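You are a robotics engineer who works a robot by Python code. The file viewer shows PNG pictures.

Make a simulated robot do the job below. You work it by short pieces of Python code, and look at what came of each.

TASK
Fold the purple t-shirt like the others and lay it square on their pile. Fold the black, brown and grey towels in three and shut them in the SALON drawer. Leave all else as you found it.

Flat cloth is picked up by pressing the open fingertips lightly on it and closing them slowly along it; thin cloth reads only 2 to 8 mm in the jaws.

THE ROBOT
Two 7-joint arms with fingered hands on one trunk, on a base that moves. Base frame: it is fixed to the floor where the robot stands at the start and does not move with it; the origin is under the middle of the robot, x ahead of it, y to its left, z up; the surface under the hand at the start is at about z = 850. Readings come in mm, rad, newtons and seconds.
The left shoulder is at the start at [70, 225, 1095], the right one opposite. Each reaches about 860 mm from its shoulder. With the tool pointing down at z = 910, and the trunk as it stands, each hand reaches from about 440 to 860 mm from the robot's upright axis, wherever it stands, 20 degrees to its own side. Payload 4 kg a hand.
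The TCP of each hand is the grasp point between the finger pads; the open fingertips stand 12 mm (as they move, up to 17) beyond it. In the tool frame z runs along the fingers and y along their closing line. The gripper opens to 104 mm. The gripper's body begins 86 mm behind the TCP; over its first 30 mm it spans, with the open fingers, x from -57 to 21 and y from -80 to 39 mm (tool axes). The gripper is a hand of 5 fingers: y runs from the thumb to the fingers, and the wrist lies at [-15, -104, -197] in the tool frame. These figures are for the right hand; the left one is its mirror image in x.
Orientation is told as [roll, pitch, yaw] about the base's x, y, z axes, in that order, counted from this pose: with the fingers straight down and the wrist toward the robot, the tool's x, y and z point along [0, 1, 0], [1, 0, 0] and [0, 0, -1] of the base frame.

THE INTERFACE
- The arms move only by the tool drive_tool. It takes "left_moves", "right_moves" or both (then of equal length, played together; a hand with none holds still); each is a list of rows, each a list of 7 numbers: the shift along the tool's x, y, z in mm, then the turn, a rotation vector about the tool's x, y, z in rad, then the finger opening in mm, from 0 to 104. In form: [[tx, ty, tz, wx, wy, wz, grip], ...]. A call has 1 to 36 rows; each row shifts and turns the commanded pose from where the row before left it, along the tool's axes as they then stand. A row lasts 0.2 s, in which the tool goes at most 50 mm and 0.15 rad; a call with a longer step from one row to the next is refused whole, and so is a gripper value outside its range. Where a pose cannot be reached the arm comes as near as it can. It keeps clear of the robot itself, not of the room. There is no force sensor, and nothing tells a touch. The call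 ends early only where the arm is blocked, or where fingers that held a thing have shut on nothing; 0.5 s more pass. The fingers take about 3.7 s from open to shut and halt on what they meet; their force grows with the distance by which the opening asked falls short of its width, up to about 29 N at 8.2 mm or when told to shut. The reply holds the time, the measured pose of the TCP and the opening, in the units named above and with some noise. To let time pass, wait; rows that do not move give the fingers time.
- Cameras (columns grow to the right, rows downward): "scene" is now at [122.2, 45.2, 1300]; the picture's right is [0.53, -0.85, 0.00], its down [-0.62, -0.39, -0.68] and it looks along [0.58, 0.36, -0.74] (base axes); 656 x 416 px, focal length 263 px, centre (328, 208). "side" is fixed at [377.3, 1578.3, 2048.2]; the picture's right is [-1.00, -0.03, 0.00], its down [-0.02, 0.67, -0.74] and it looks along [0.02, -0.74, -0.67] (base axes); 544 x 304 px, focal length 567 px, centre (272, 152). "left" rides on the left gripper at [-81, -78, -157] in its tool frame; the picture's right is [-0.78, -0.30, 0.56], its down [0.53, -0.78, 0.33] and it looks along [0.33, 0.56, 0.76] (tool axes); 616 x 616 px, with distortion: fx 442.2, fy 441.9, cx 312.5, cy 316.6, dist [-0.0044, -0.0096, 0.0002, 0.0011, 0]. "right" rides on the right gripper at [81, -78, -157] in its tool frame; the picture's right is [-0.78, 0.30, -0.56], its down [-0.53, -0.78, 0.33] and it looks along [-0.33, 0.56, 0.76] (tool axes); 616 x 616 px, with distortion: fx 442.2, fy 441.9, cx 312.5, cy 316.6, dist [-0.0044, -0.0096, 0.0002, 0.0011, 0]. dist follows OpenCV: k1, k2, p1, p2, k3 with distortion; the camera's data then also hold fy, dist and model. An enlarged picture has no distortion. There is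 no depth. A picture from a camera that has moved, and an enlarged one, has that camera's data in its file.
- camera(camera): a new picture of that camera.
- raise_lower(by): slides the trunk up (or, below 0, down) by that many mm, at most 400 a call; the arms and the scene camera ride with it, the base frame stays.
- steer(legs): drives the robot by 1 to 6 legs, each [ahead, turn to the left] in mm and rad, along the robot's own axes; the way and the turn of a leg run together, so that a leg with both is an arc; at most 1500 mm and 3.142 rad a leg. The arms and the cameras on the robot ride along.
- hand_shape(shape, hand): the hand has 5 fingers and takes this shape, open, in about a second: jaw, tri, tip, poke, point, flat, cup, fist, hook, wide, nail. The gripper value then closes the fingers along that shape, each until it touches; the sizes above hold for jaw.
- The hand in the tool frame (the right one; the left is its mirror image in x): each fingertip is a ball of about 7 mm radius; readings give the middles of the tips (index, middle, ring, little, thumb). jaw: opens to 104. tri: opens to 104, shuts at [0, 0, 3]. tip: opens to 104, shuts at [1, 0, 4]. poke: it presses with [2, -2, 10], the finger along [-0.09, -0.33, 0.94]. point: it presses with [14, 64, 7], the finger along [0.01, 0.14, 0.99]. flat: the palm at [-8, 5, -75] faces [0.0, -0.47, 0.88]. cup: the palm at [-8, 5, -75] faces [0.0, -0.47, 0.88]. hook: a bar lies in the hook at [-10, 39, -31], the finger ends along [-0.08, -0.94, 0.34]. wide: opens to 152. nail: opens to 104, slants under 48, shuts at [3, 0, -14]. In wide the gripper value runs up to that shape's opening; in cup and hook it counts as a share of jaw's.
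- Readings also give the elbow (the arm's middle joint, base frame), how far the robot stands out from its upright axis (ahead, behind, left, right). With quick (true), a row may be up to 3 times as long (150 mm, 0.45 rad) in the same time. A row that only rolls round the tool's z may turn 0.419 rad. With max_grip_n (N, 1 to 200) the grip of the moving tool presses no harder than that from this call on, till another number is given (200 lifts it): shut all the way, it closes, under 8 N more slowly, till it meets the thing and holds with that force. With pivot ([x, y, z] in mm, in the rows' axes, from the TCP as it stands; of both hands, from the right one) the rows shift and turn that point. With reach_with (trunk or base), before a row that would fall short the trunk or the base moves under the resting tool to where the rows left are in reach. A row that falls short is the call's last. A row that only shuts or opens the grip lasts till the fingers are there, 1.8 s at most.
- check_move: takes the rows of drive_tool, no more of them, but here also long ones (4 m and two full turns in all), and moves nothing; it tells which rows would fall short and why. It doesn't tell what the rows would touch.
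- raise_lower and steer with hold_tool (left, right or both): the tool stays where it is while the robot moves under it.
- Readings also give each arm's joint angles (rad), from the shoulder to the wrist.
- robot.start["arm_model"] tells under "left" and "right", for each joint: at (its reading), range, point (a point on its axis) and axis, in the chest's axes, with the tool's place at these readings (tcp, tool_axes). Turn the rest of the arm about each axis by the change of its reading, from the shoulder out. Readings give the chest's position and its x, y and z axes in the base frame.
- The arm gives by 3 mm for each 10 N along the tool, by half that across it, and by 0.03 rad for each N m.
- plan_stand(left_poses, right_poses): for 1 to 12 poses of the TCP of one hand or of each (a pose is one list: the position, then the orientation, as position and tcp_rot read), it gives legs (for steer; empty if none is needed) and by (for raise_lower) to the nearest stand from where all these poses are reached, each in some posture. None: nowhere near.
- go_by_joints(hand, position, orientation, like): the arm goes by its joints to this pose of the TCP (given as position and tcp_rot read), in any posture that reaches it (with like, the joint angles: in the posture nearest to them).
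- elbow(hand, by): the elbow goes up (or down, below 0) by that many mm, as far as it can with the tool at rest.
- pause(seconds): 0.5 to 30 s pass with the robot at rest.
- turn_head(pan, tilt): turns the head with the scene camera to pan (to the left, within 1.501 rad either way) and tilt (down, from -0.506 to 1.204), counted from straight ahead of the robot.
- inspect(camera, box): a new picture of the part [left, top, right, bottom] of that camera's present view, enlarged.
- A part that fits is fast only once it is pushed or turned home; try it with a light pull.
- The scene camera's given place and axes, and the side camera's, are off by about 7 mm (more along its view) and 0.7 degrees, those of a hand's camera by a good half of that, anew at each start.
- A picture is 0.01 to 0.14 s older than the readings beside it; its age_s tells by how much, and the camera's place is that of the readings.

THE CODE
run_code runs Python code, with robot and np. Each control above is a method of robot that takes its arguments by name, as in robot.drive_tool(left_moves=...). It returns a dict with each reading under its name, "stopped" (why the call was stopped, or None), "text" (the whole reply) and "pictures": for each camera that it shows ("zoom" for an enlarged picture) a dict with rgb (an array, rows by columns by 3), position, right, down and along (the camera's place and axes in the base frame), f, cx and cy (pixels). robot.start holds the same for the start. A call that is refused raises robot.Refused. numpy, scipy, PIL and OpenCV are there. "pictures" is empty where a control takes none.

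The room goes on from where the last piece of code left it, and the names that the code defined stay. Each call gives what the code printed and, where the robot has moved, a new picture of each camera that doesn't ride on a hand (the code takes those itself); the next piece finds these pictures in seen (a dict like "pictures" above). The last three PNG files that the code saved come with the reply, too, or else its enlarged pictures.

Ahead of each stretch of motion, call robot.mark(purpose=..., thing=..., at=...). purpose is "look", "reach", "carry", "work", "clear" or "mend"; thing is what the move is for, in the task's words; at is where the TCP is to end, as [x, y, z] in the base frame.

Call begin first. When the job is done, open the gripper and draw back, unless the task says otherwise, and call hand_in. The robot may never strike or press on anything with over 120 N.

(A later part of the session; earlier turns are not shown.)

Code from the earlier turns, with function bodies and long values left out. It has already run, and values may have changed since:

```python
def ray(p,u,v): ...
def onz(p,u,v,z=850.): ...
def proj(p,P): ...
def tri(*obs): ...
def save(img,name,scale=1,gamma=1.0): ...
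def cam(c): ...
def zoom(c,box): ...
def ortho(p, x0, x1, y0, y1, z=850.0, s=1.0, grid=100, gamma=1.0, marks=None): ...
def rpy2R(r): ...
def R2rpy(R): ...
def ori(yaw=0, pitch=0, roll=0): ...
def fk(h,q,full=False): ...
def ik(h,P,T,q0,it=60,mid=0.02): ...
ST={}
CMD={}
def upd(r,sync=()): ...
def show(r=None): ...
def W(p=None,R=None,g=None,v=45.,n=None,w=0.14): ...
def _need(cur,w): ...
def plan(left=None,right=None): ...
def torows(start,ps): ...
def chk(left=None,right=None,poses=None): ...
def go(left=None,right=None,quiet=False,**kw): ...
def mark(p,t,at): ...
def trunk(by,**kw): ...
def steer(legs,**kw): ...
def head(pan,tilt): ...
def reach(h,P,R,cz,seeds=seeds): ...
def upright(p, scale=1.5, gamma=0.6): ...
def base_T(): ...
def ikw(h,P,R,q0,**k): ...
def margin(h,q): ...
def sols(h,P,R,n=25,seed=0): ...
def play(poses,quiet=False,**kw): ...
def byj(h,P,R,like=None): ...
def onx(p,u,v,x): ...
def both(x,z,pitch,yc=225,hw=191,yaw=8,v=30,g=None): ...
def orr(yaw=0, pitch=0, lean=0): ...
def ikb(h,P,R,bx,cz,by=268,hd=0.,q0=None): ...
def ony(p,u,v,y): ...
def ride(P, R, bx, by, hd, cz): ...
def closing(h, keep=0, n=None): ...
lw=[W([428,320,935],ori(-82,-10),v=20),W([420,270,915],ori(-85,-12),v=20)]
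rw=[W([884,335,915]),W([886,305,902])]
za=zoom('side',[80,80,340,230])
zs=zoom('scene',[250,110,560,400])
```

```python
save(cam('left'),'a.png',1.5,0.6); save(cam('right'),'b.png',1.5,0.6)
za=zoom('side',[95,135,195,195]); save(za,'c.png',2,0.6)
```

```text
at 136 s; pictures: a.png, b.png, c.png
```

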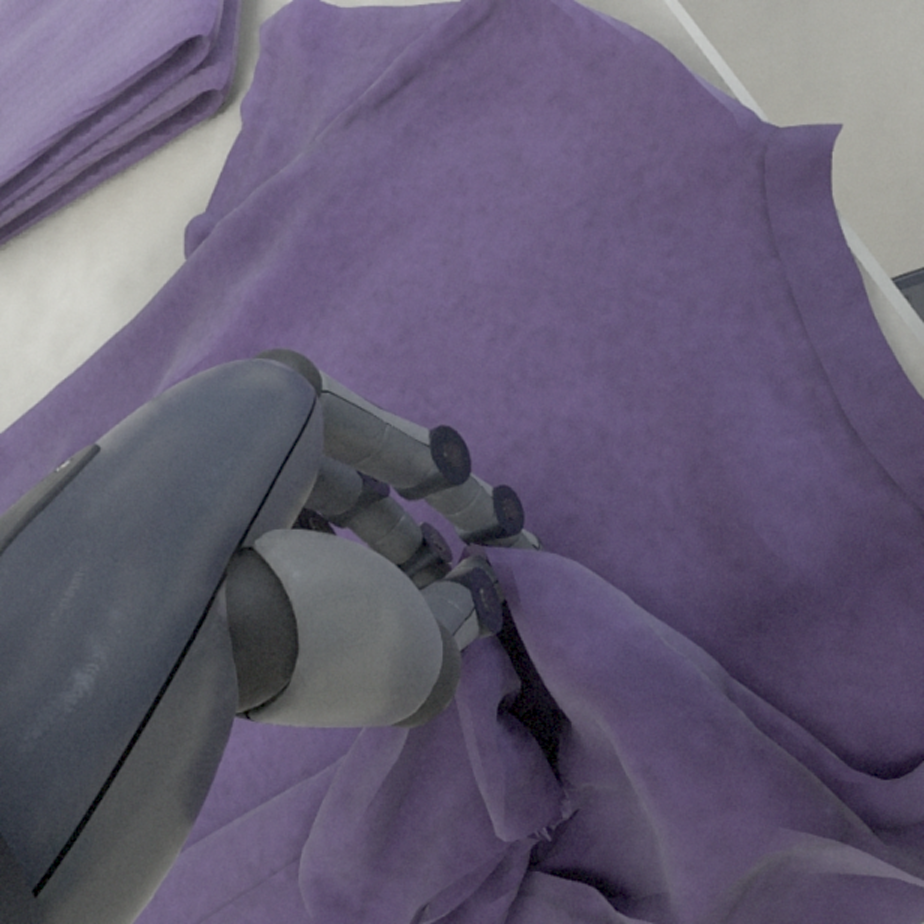

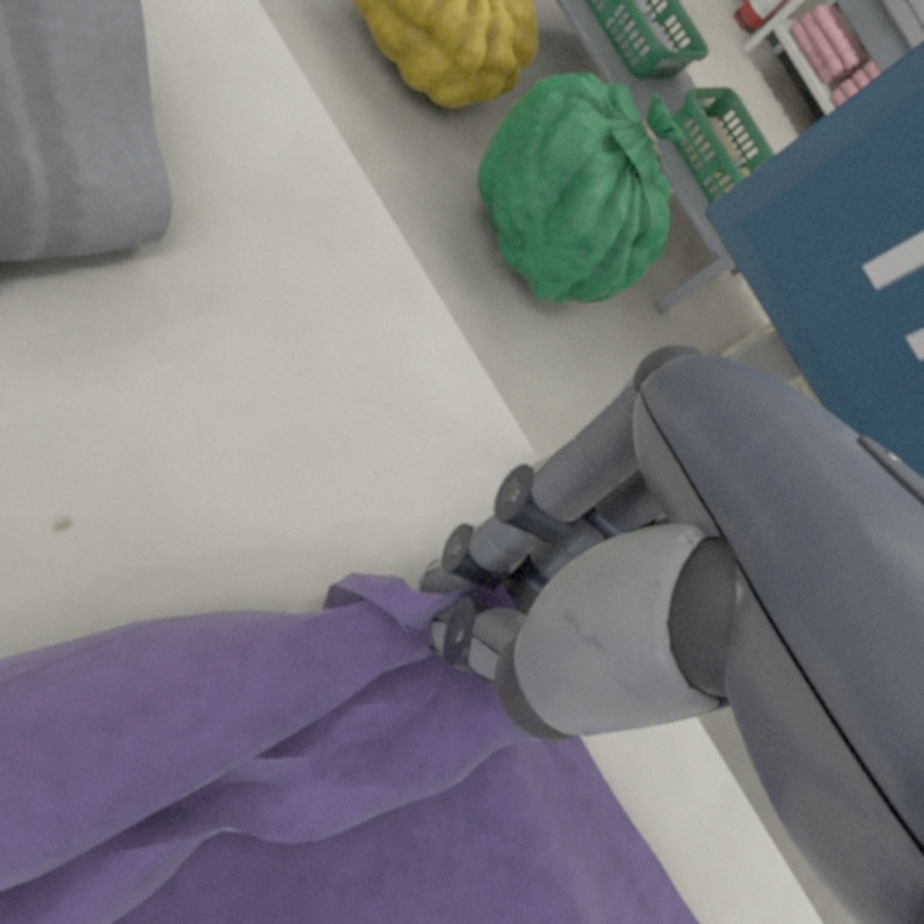

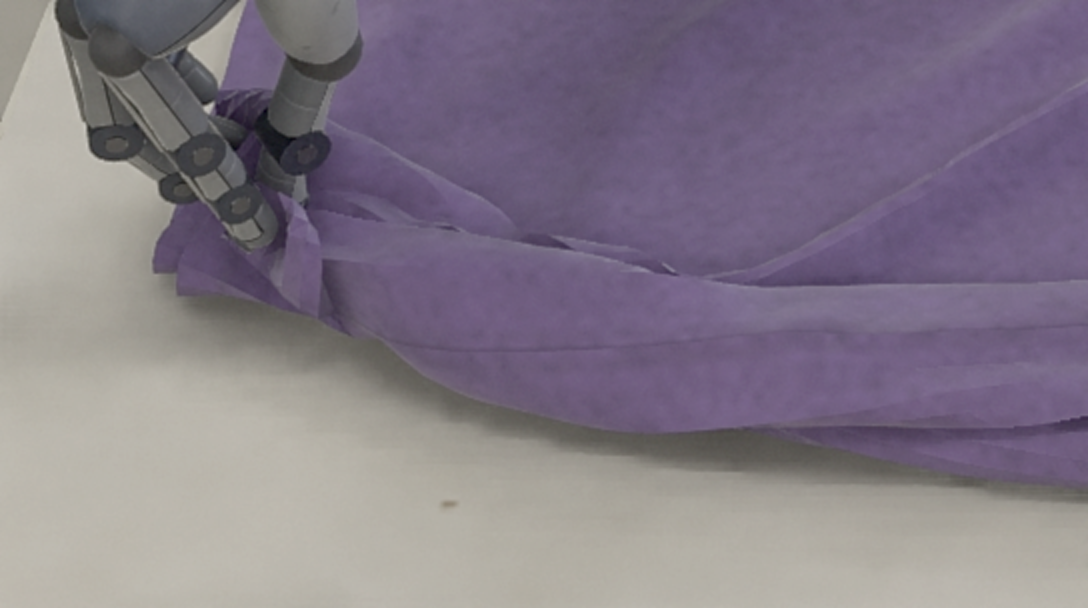

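```python
mark('mend','purple t-shirt left side',[880,428,870])
lw=[W([430,370,935],ori(-80,-5),v=30),W([432,450,910],ori(-72,0),v=25),W([430,492,872],ori(-68,0),v=15)]
rw=[W([884,365,915]),W([882,412,895]),W([880,430,870])]
r=go(lw,rw)
za=zoom('side',[80,80,340,230]); save(za,'b.png',2,0.6)
zs=zoom('scene',[250,110,560,400]); save(zs,'a.png',2,0.6)
```

```text
left [430.2 491.6 870.5] rpy [ -0.23   0.11 -68.01] gap 1.8 q [0.333, 0.894, -0.831, 2.182, 1.201, -1.107, -0.634] elbow [146.0, 764.0, 1058.0]
right [879.5 429.6 869.8] rpy [-0.17  0.11 30.19] gap 0.0 q [0.908, 0.068, -0.625, 0.841, 0.356, -0.993, 0.265] elbow [562.0, 161.0, 1070.0]
t 139.4 base [162.5, 263.3, 0.346] chest [162.3, 267.0, 1260.2]
at 139 s; pictures: scene, side, b.png, a.png
```

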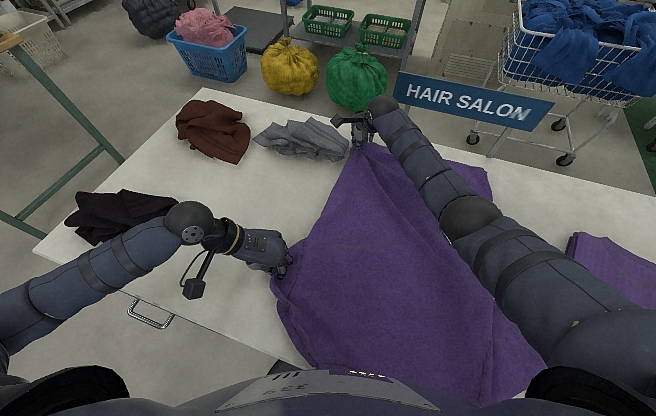

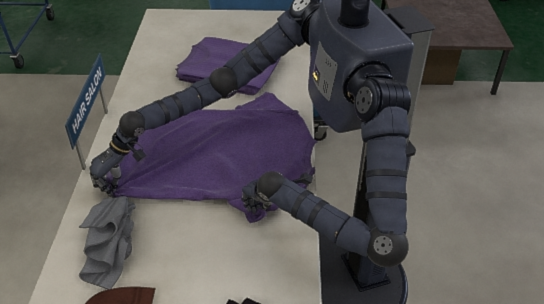

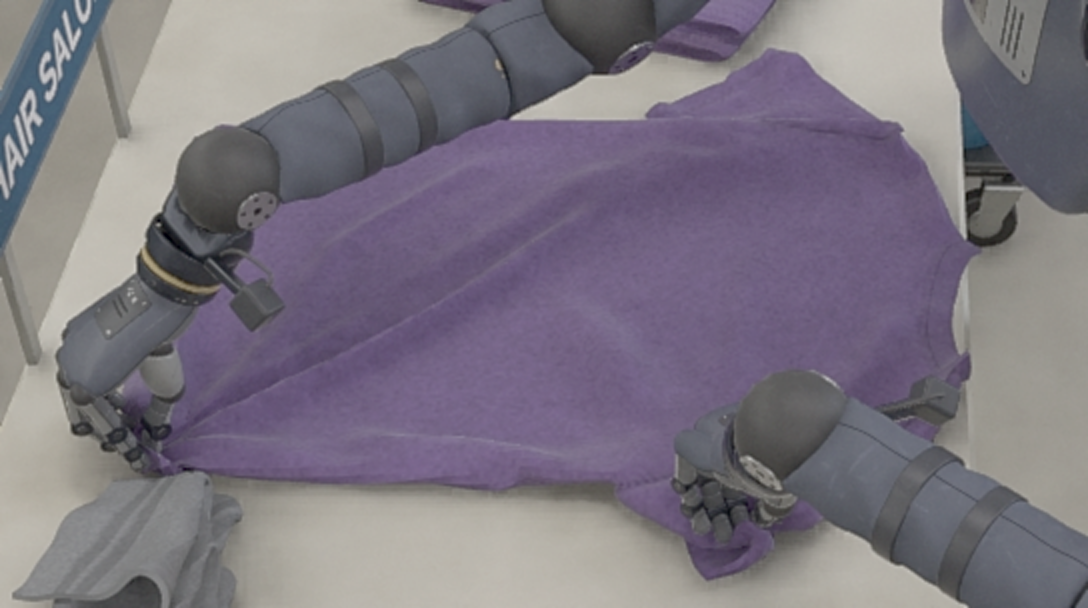

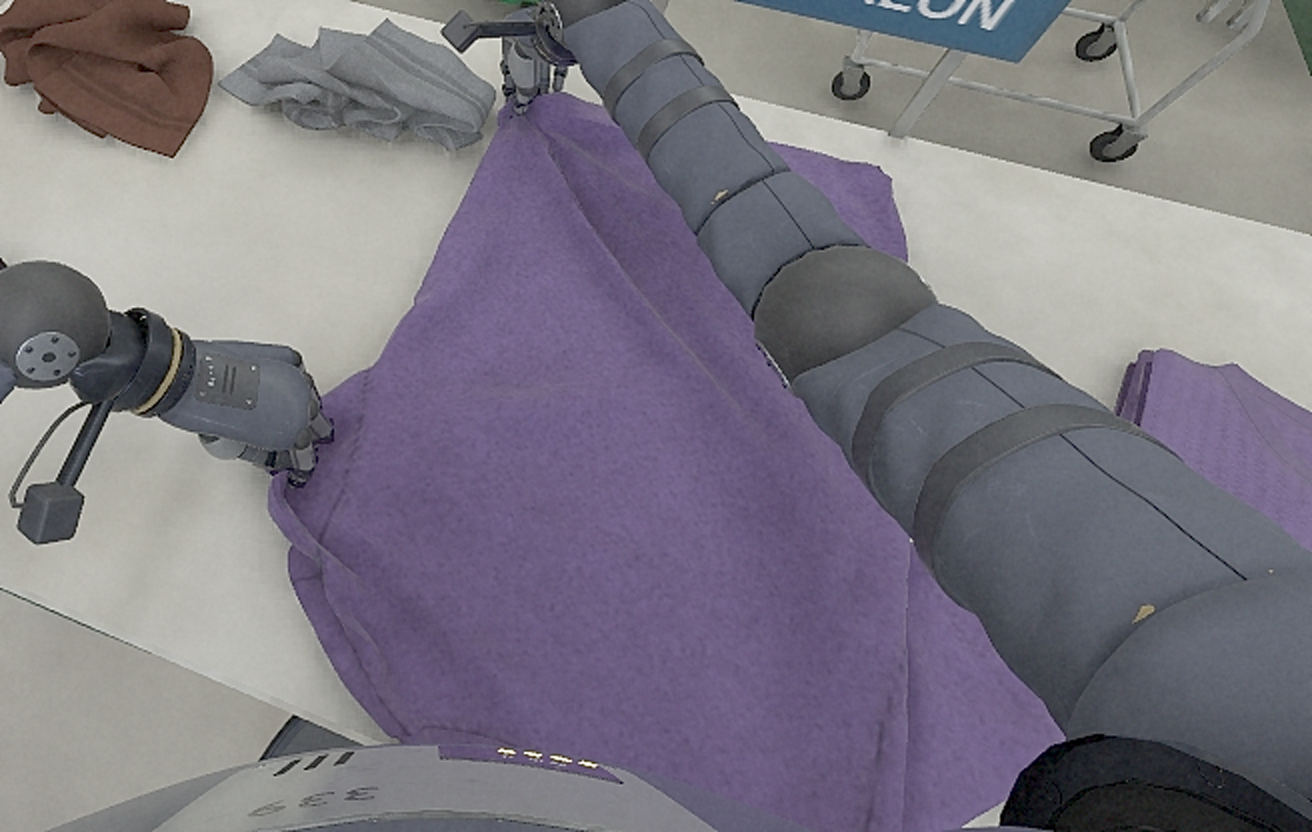

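```python
mark('mend','purple t-shirt left side',[865,425,945])
r=go([W(g=36,n=1),W([432,505,900],v=15),W([470,530,960],ori(-60))],[W(g=36,n=1),W([880,430,900],v=15),W([860,425,945])])
Lc=cam('left'); Rc=cam('right'); save(Lc,'a.png',1.5,0.6); save(Rc,'b.png',1.5,0.6)
za=zoom('side',[90,120,330,240]); save(za,'c.png',2.4,0.6)
```

```text
left [470.5 529.9 958.9] rpy [ -0.11   0.   -60.1 ] gap 35.7 q [0.517, 0.934, -0.7, 2.21, 1.358, -1.241, -0.459] elbow [172.0, 784.0, 1088.0]
right [859.6 425.  944.3] rpy [-0.17  0.   30.08] gap 37.6 q [0.902, 0.127, -0.602, 1.134, 0.36, -1.246, 0.319] elbow [567.0, 142.0, 1070.0]
t 141.8 base [162.5, 263.3, 0.346] chest [162.4, 267.5, 1260.2]
at 142 s; pictures: scene, side, a.png, b.png, c.png
```

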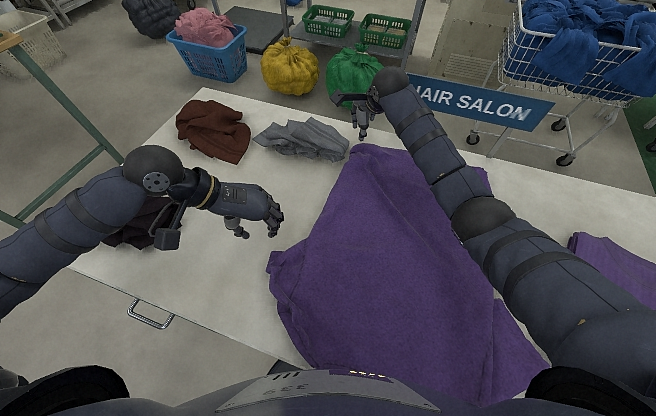

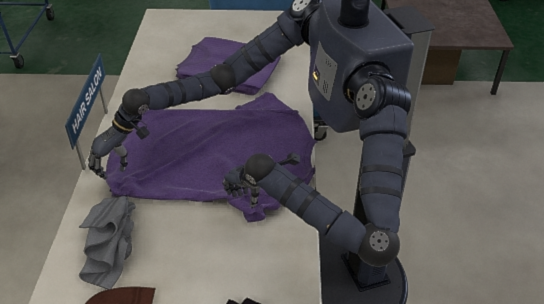

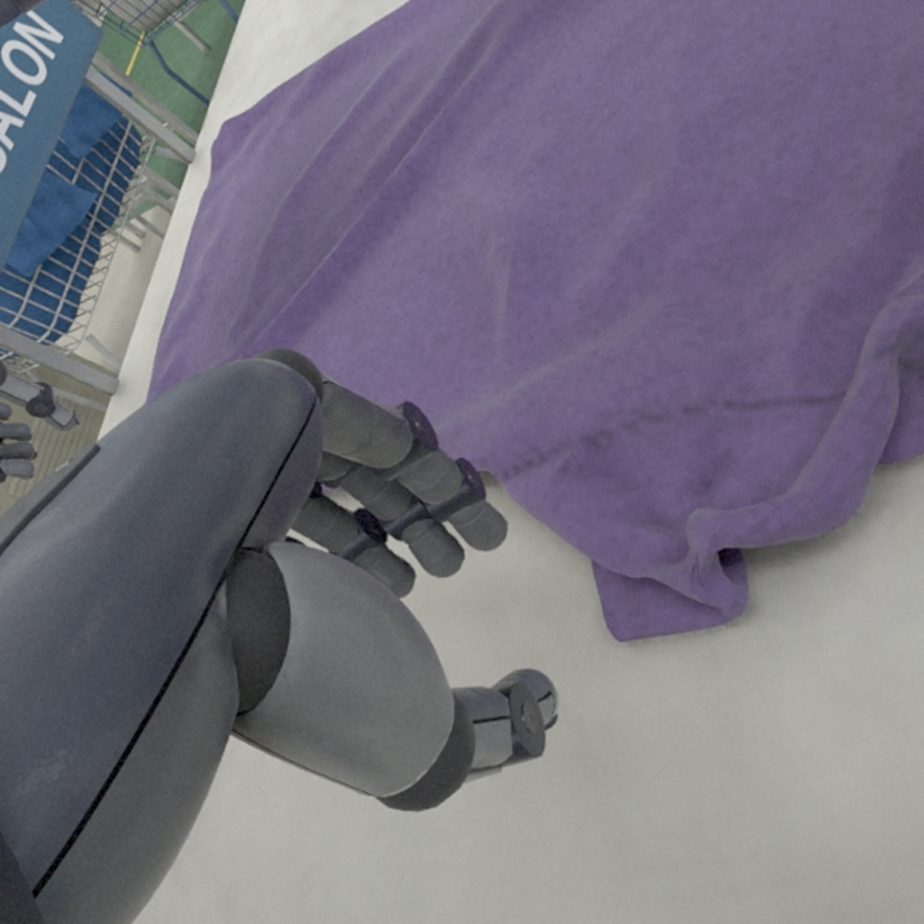

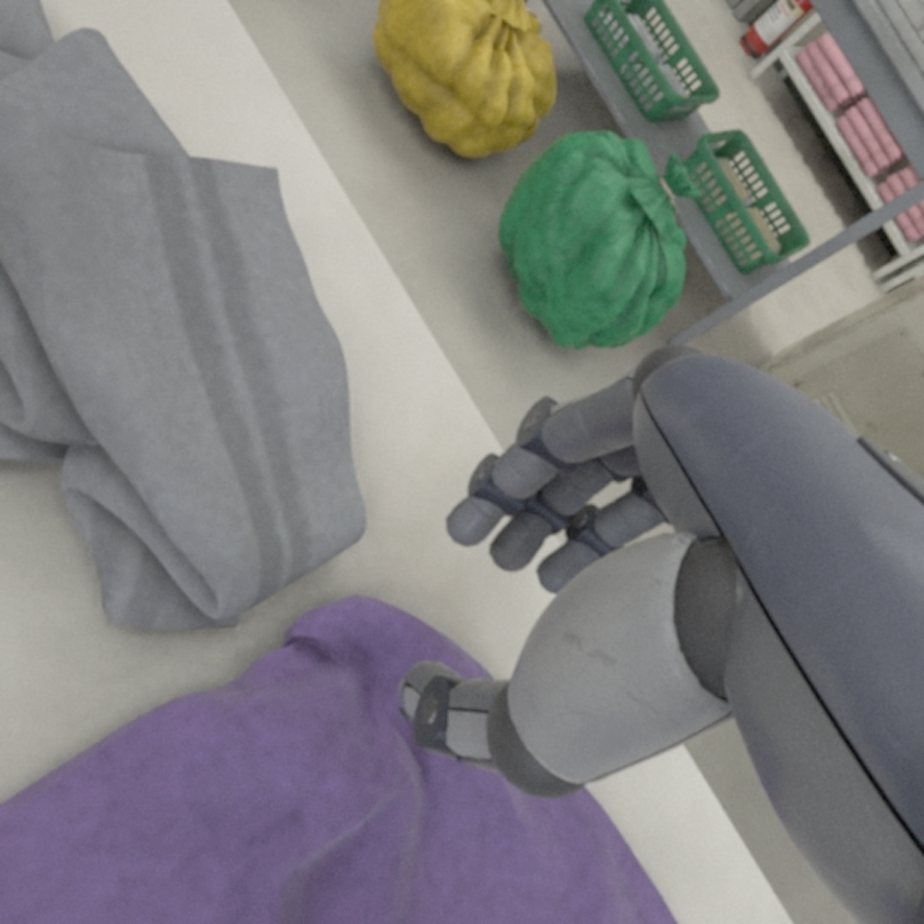

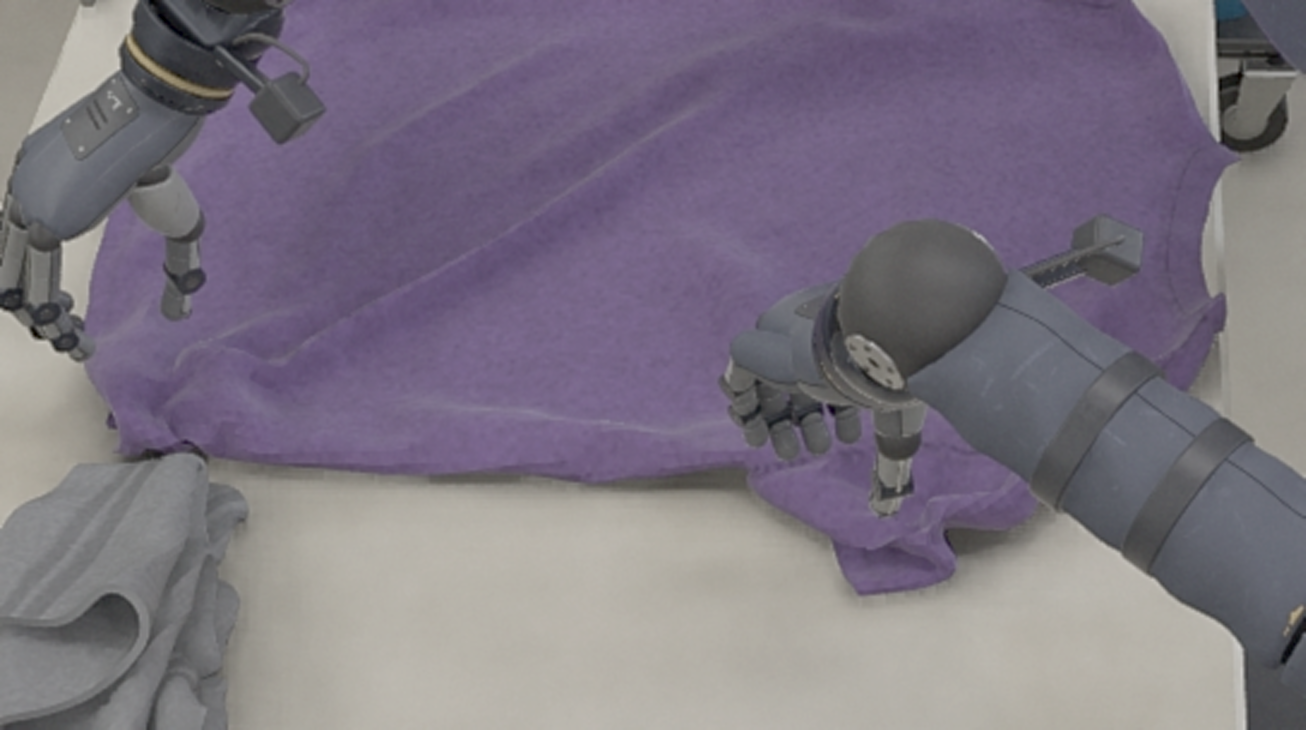

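```python
def shape(s,h):
    r=robot.hand_shape(shape=s,hand=h); upd(r); CMD[h][2]=ST[h+'_finger_gap']; print(h,s,ST[h+'_finger_gap'],ST[h+'_fingertips']); return r
zs=zoom('scene',[250,230,350,330]); zh=zoom('scene',[320,120,420,200])
shape('tri','right'); shape('tri','left')
save(ortho(Lc,270,600,300,600,z=858,s=3,grid=25,gamma=0.6),'a.png')
save(ortho(Rc,700,1000,300,600,z=865,s=3,grid=25,gamma=0.6),'b.png')
zz=zoom('side',[100,165,150,205]); save(zz,'c.png',2,0.6)
```

```text
right tri 98.2 [[8.3, 56.1, 4.4], [-9.3, 57.7, 4.0], [-26.7, -6.7, -52.2], [-35.0, -8.9, -57.2], [0.6, -58.1, 1.7]]
left tri 98.1 [[-7.8, 57.2, 3.9], [9.2, 58.4, 4.2], [25.0, -7.2, -53.0], [37.7, -8.3, -57.3], [0.0, -60.1, 1.5]]
at 144 s; pictures: scene, side, a.png, b.png, c.png
```

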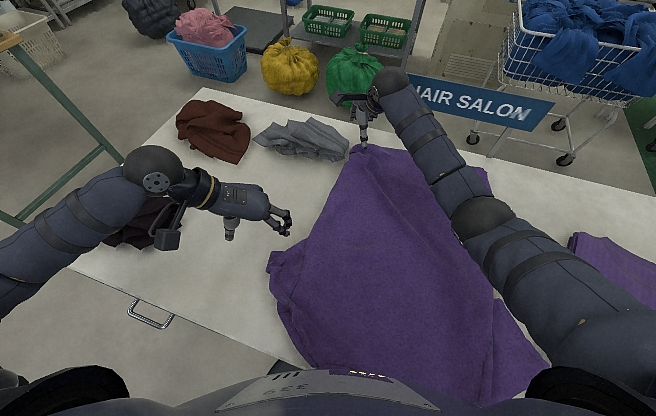

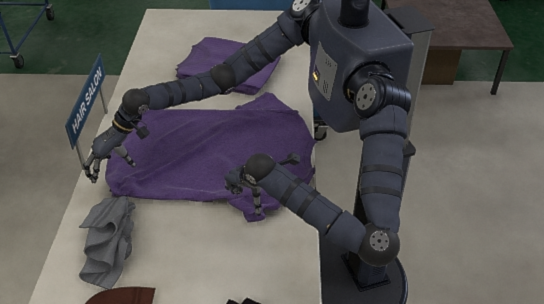

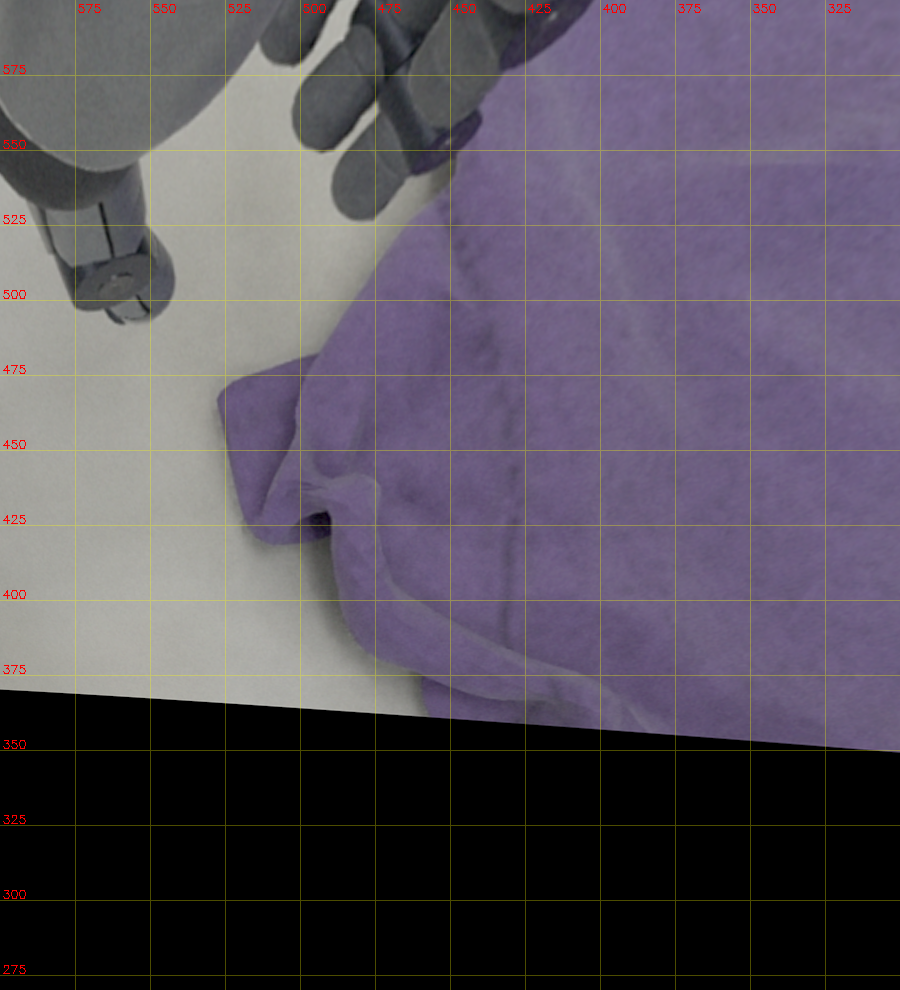

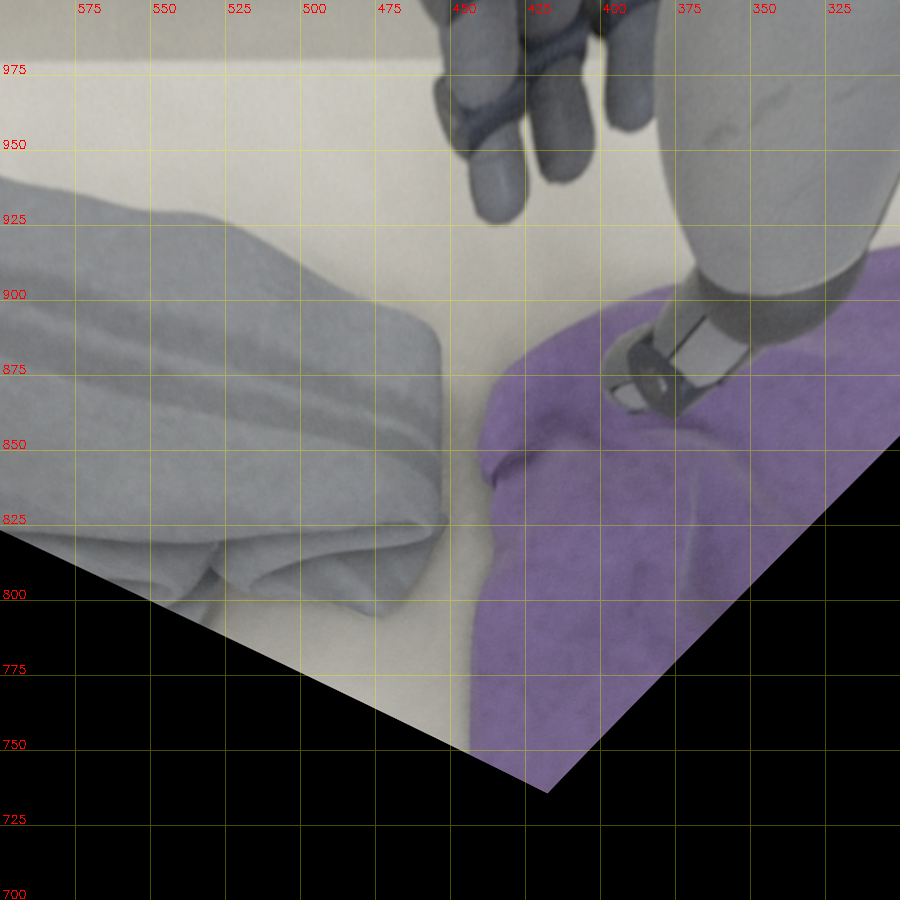

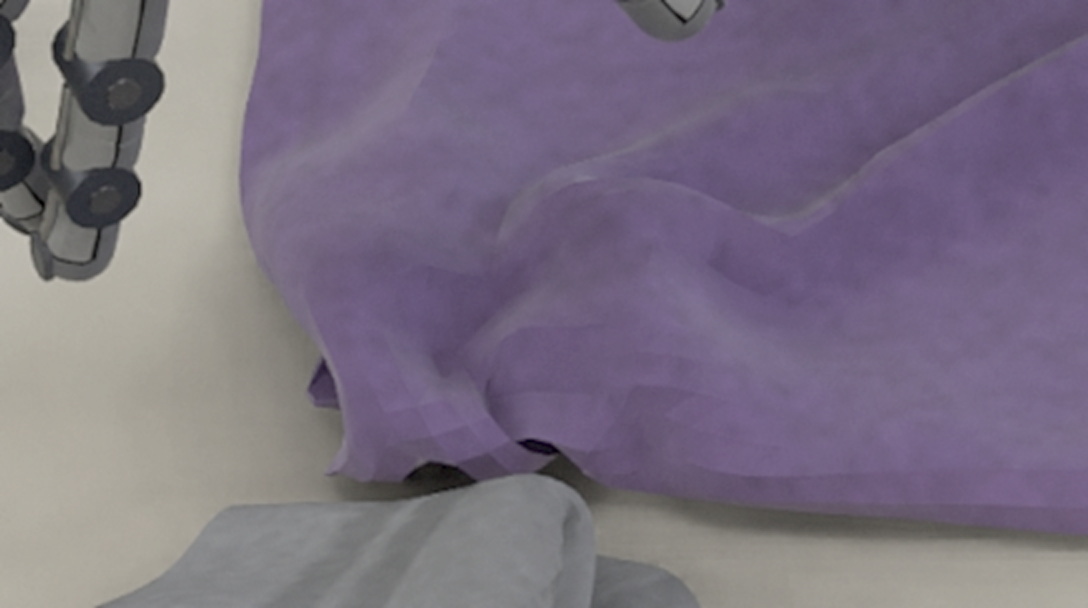

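```python
hd=-0.55
Pl,Rl=ride([885,70,975],ori(-45),162.5,263.3,hd,1260); Pr,Rr=ride([440,-45,985],ori(60),162.5,263.3,hd,1260)
print(Pl,Pr)
lw=[W([600,560,1000],ori(-35),g=60),W(Pl,Rl,g=34)]; rw=[W([740,340,1000],ori(65),g=60),W(Pr,Rr,g=34)]
c=chk(lw,rw)
for nm,h,P,R in [('Lfar a','left',[908,50,862],orr(-45)),('Lfar drag','left',[908,-20,930],orr(-45,20)),('Lfar b','left',[905,125,875],orr(-45)),('Rnear a','right',[440,-65,862],orr(50)),('Rnear drag','right',[440,-120,980],orr(60)),('Rnear b','right',[440,210,875],orr(100))]:
    print(nm,ikb(h,P,R,162,1260,by=266,hd=hd))
```

```text
[764.81 706.69 975.2 ] [576.6  287.37 985.2 ]
check 11 rows: every row is in reach
left fingertips at the last pose, as now bent (base frame): [[822.0, 704.0, 971.0], [821.0, 721.0, 970.0], [755.0, 730.0, 1027.0], [752.0, 742.0, 1031.0], [706.0, 699.0, 972.0]]
right fingertips at the last pose, as now bent (base frame): [[548.0, 337.0, 980.0], [563.0, 346.0, 980.0], [602.0, 290.0, 1039.0], [613.0, 293.0, 1046.0], [598.0, 232.0, 982.0]]
Lfar a (array([ 0.95,  0.22, -0.55,  0.7 ,  0.61, -0.9 , -0.09]), array([ 604.,  330., 1085.]))
Lfar drag (array([ 0.85,  0.19, -0.5 ,  0.96,  0.43, -0.7 ,  0.08]), array([ 586.,  331., 1059.]))
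Lfar b (array([ 0.8 ,  0.41, -0.5 ,  1.03,  0.68, -1.02, -0.08]), array([ 601.,  405., 1059.]))
Rnear a (array([ 0.37,  0.76, -0.68,  1.94,  1.23, -1.2 , -0.72]), array([  78., -202., 1034.]))
Rnear drag (array([ 0.62,  0.83, -0.58,  1.92,  1.56, -1.49, -0.84]), array([ 106., -241., 1083.]))
Rnear b (array([ 0.6 ,  0.16, -1.19,  1.84,  1.17, -1.49, -0.91]), array([250., -92., 994.]))
at 144 s; pictures: scene, side
```

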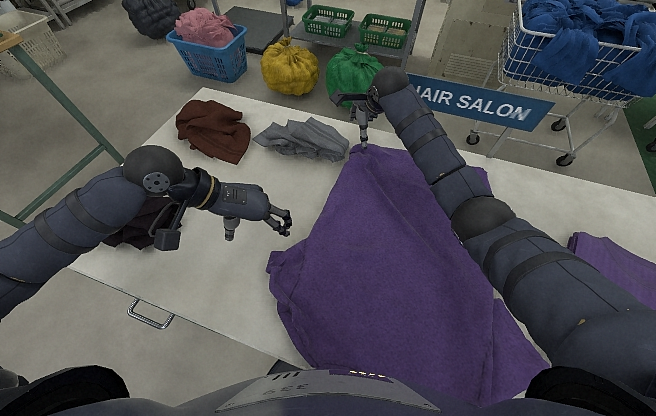

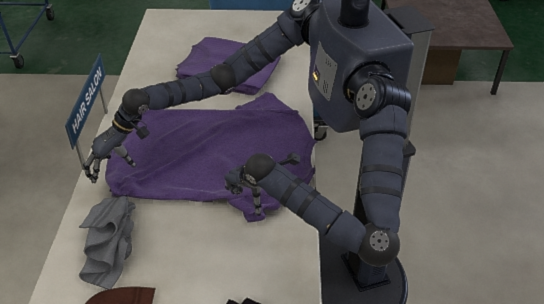

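```python
mark('reach','purple t-shirt right side',[885,70,975])
r=go(lw,rw,quiet=True)
r=steer([[0,hd-ST['robot x, y, heading'][2]]])
Lc=cam('left'); Rc=cam('right'); Sc=cam('scene')
save(Lc,'a.png',1.5,0.6); save(Rc,'b.png',1.5,0.6)
save(ortho(Sc,230,1000,-200,600,z=856,s=1.3,grid=50,gamma=0.6),'c.png')
```

```text
left [881.3  69.9 973.2] rpy [  0.29   0.11 -45.21] gap 33.9 q [0.993, 0.436, -0.719, 1.169, 0.733, -1.187, 0.175] elbow [631.0, 393.0, 1107.0]
right [436.  -43.9 984.5] rpy [ 0.11  0.   59.82] gap 34.2 q [0.524, 0.667, -0.518, 2.105, 1.382, -1.581, -0.635] elbow [128.0, -206.0, 1039.0]
t 149.4 base [163.5, 267.9, -0.547] chest [162.5, 267.2, 1260.7]
at 149 s; pictures: scene, side, a.png, b.png, c.png
```

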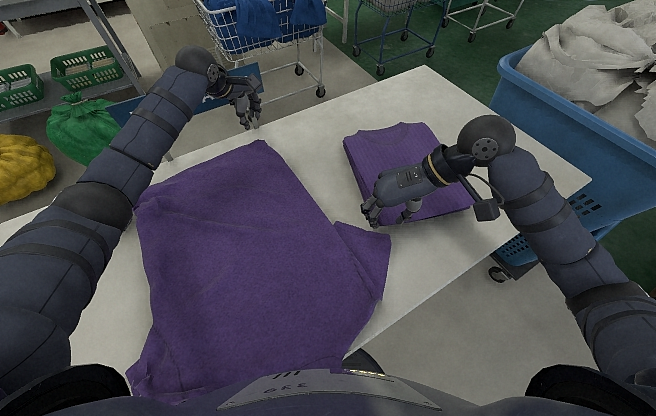

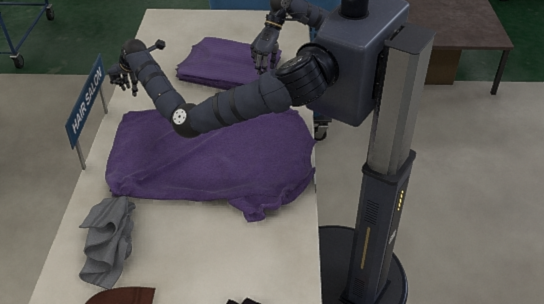

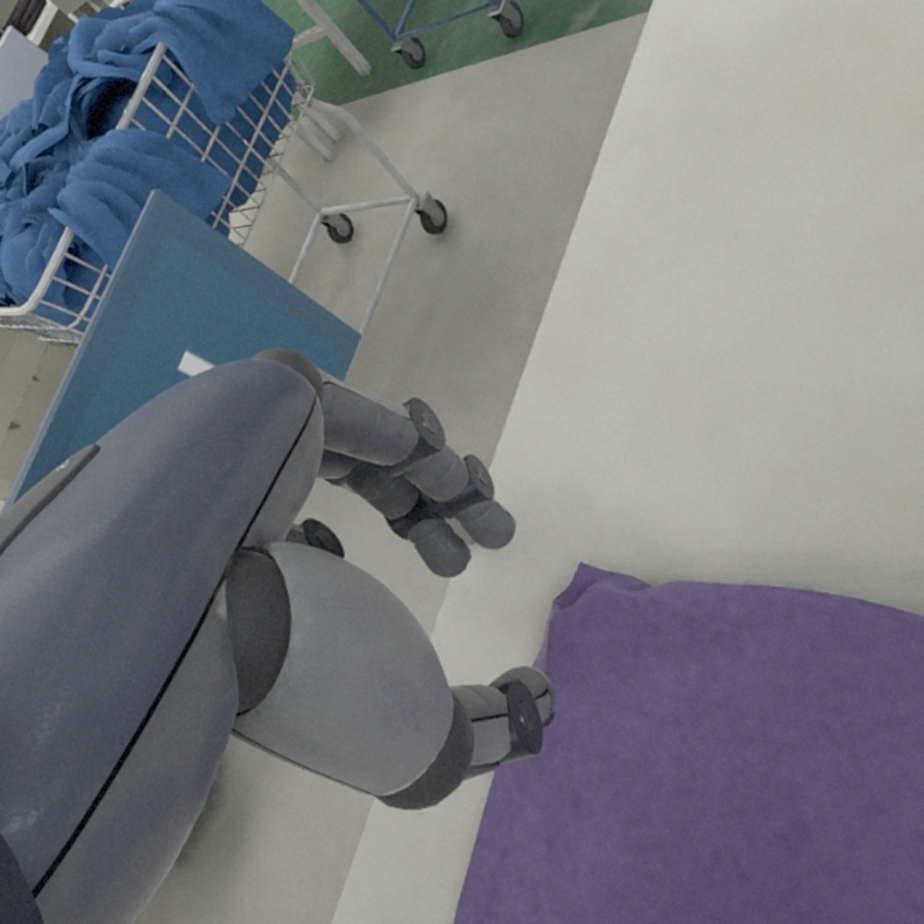

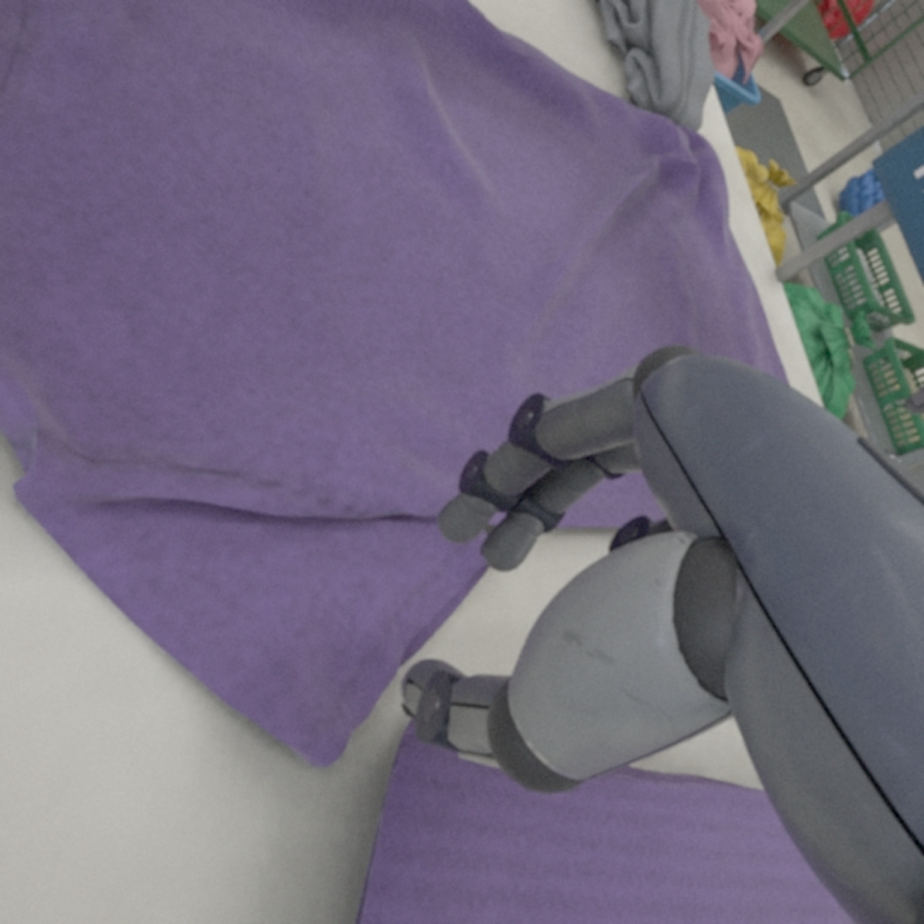

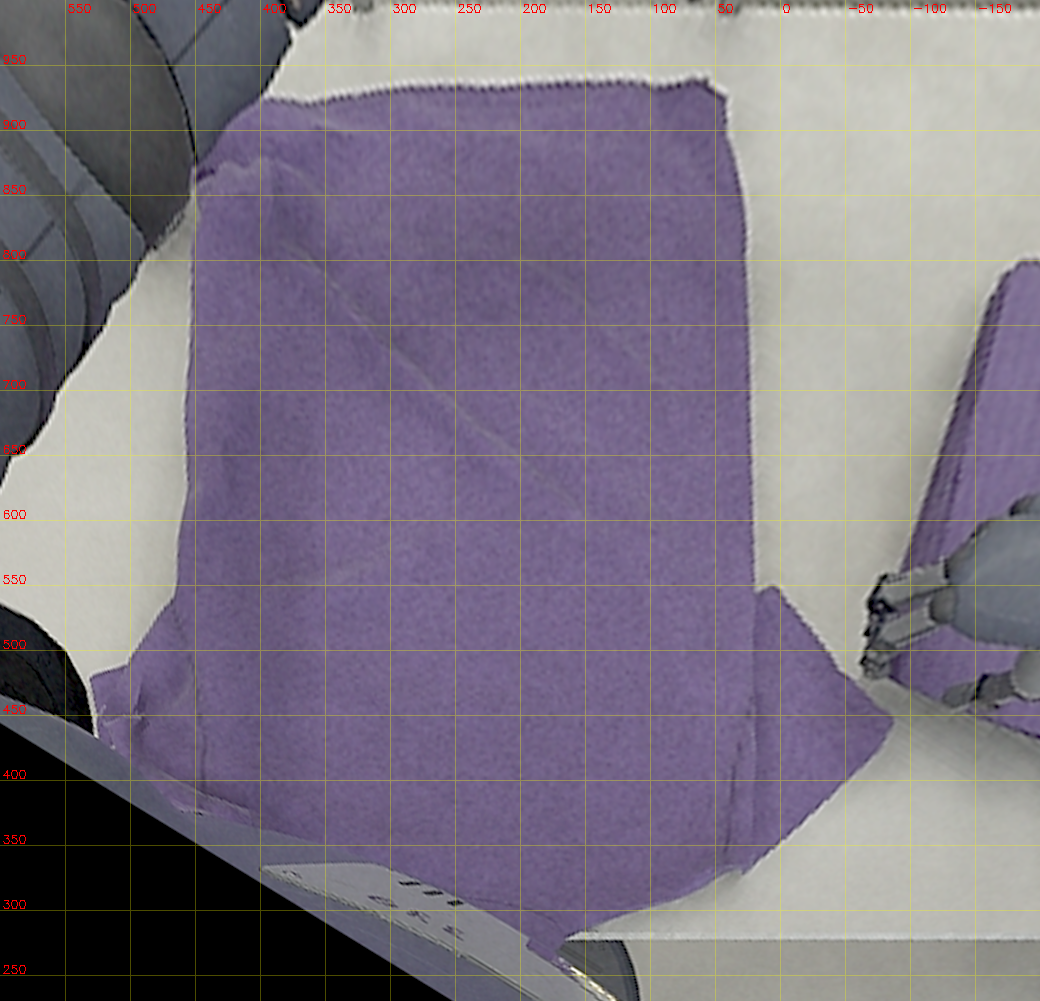

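```python
zh=zoom('scene',[230,120,300,170]); zs=zoom('scene',[340,200,420,280])
save(ortho(Lc,820,980,-30,150,z=862,s=4,grid=25,gamma=0.6),'a.png')
save(ortho(Rc,300,600,-150,100,z=855,s=3,grid=25,gamma=0.6),'b.png')
save(zh,'c.png',1.5,0.6)
```

```text
at 149 s; pictures: a.png, b.png, c.png
```

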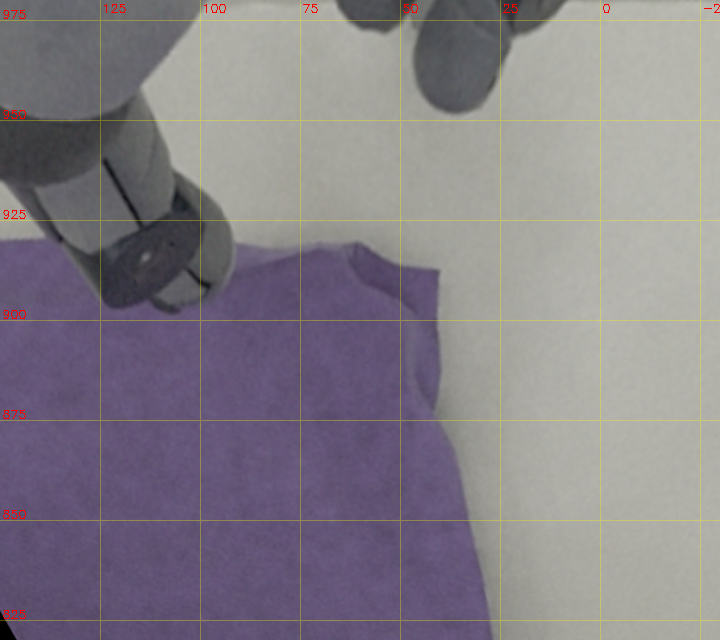

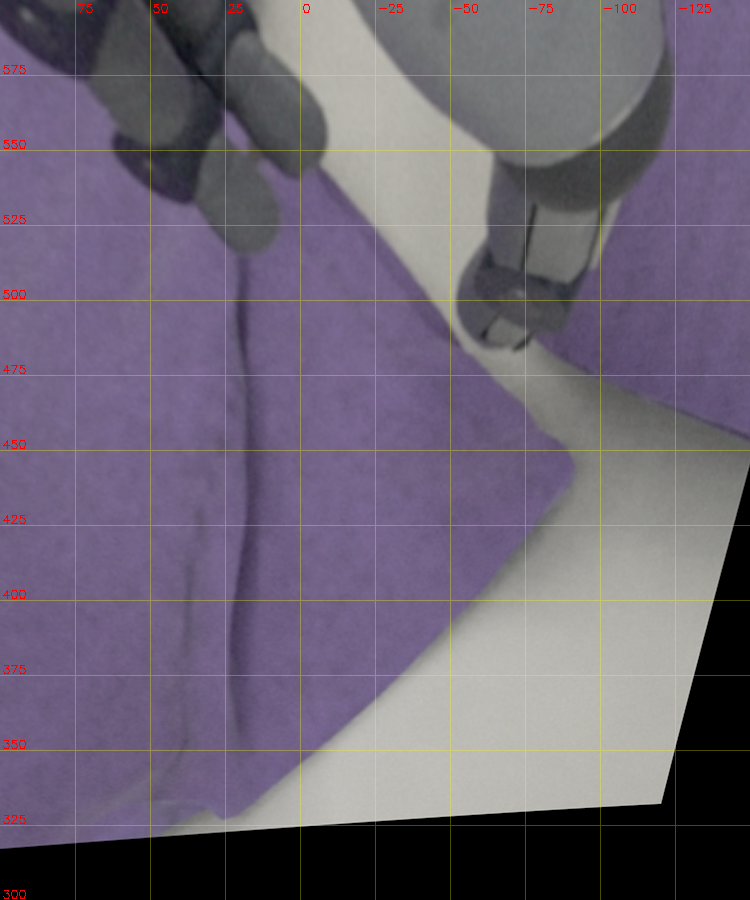

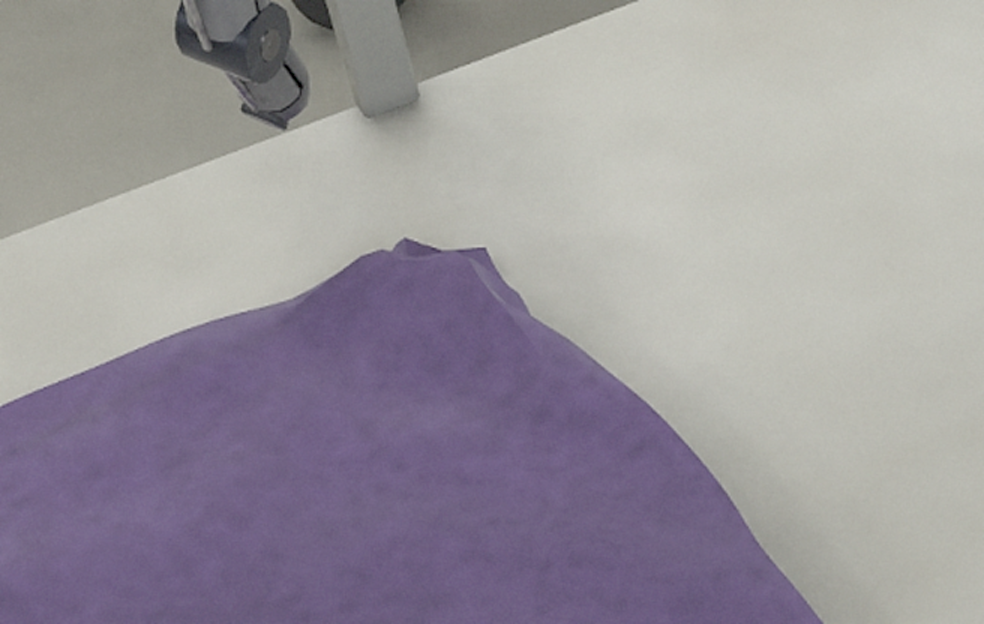

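```python
mark('reach','purple t-shirt right side',[898,54,863])
lw=[W([897,55,900],ori(-45),g=32,v=30),W([898,54,863],v=12)]
rw=[W([440,-57,900],ori(86),g=32,v=30),W([440,-57,862.5],v=12)]
r=go(lw,rw)
r=go(closing('left',0),closing('right',0.4))
save(cam('left'),'a.png',1.2,0.6); save(cam('right'),'b.png',1.2,0.6)
mark('work','purple t-shirt right side',[900,45,905])
r=go([W([899,50,900],v=12)],[W([438,-52,905],v=12)])
Lc=cam('left'); Rc=cam('right'); save(np.hstack([Lc['rgb'],Rc['rgb']]),'c.png',1.2,0.6)
```

```text
left [898.1  54.5 863.6] rpy [  0.29   0.   -45.21] gap 32.5 q [0.949, 0.295, -0.735, 0.799, 0.714, -0.89, 0.026] elbow [612.0, 353.0, 1087.0]
right [440.  -57.  863.8] rpy [-0.29  0.11 86.  ] gap 32.5 q [0.503, 0.595, -0.7, 1.735, 1.4, -1.587, -1.314] elbow [140.0, -188.0, 1023.0]
t 151.5 base [163.5, 267.9, -0.547] chest [161.9, 267.4, 1260.8]
left [898.2  54.5 863.5] rpy [  0.29   0.   -45.21] gap 4.6 q [0.949, 0.295, -0.735, 0.803, 0.714, -0.892, 0.028] elbow [612.0, 353.0, 1087.0]
right [441.1 -50.  863.8] rpy [-0.29  0.   86.12] gap 3.0 q [0.501, 0.586, -0.707, 1.747, 1.393, -1.583, -1.299] elbow [141.0, -185.0, 1021.0]
t 153.9 base [163.5, 267.9, -0.547] chest [162.3, 267.3, 1260.7]
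left [899.4  50.5 900. ] rpy [ -0.11  -0.11 -45.21] gap 4.0 q [0.979, 0.316, -0.723, 0.876, 0.714, -0.976, 0.059] elbow [618.0, 357.0, 1096.0]
right [438.3 -52.  904.8] rpy [-0.17  0.11 86.  ] gap 0.0 q [0.545, 0.609, -0.675, 1.826, 1.445, -1.644, -1.213] elbow [145.0, -196.0, 1031.0]
t 155.6 base [163.5, 267.9, -0.547] chest [162.4, 267.2, 1260.7]
at 156 s; pictures: scene, side, a.png, b.png, c.png
```

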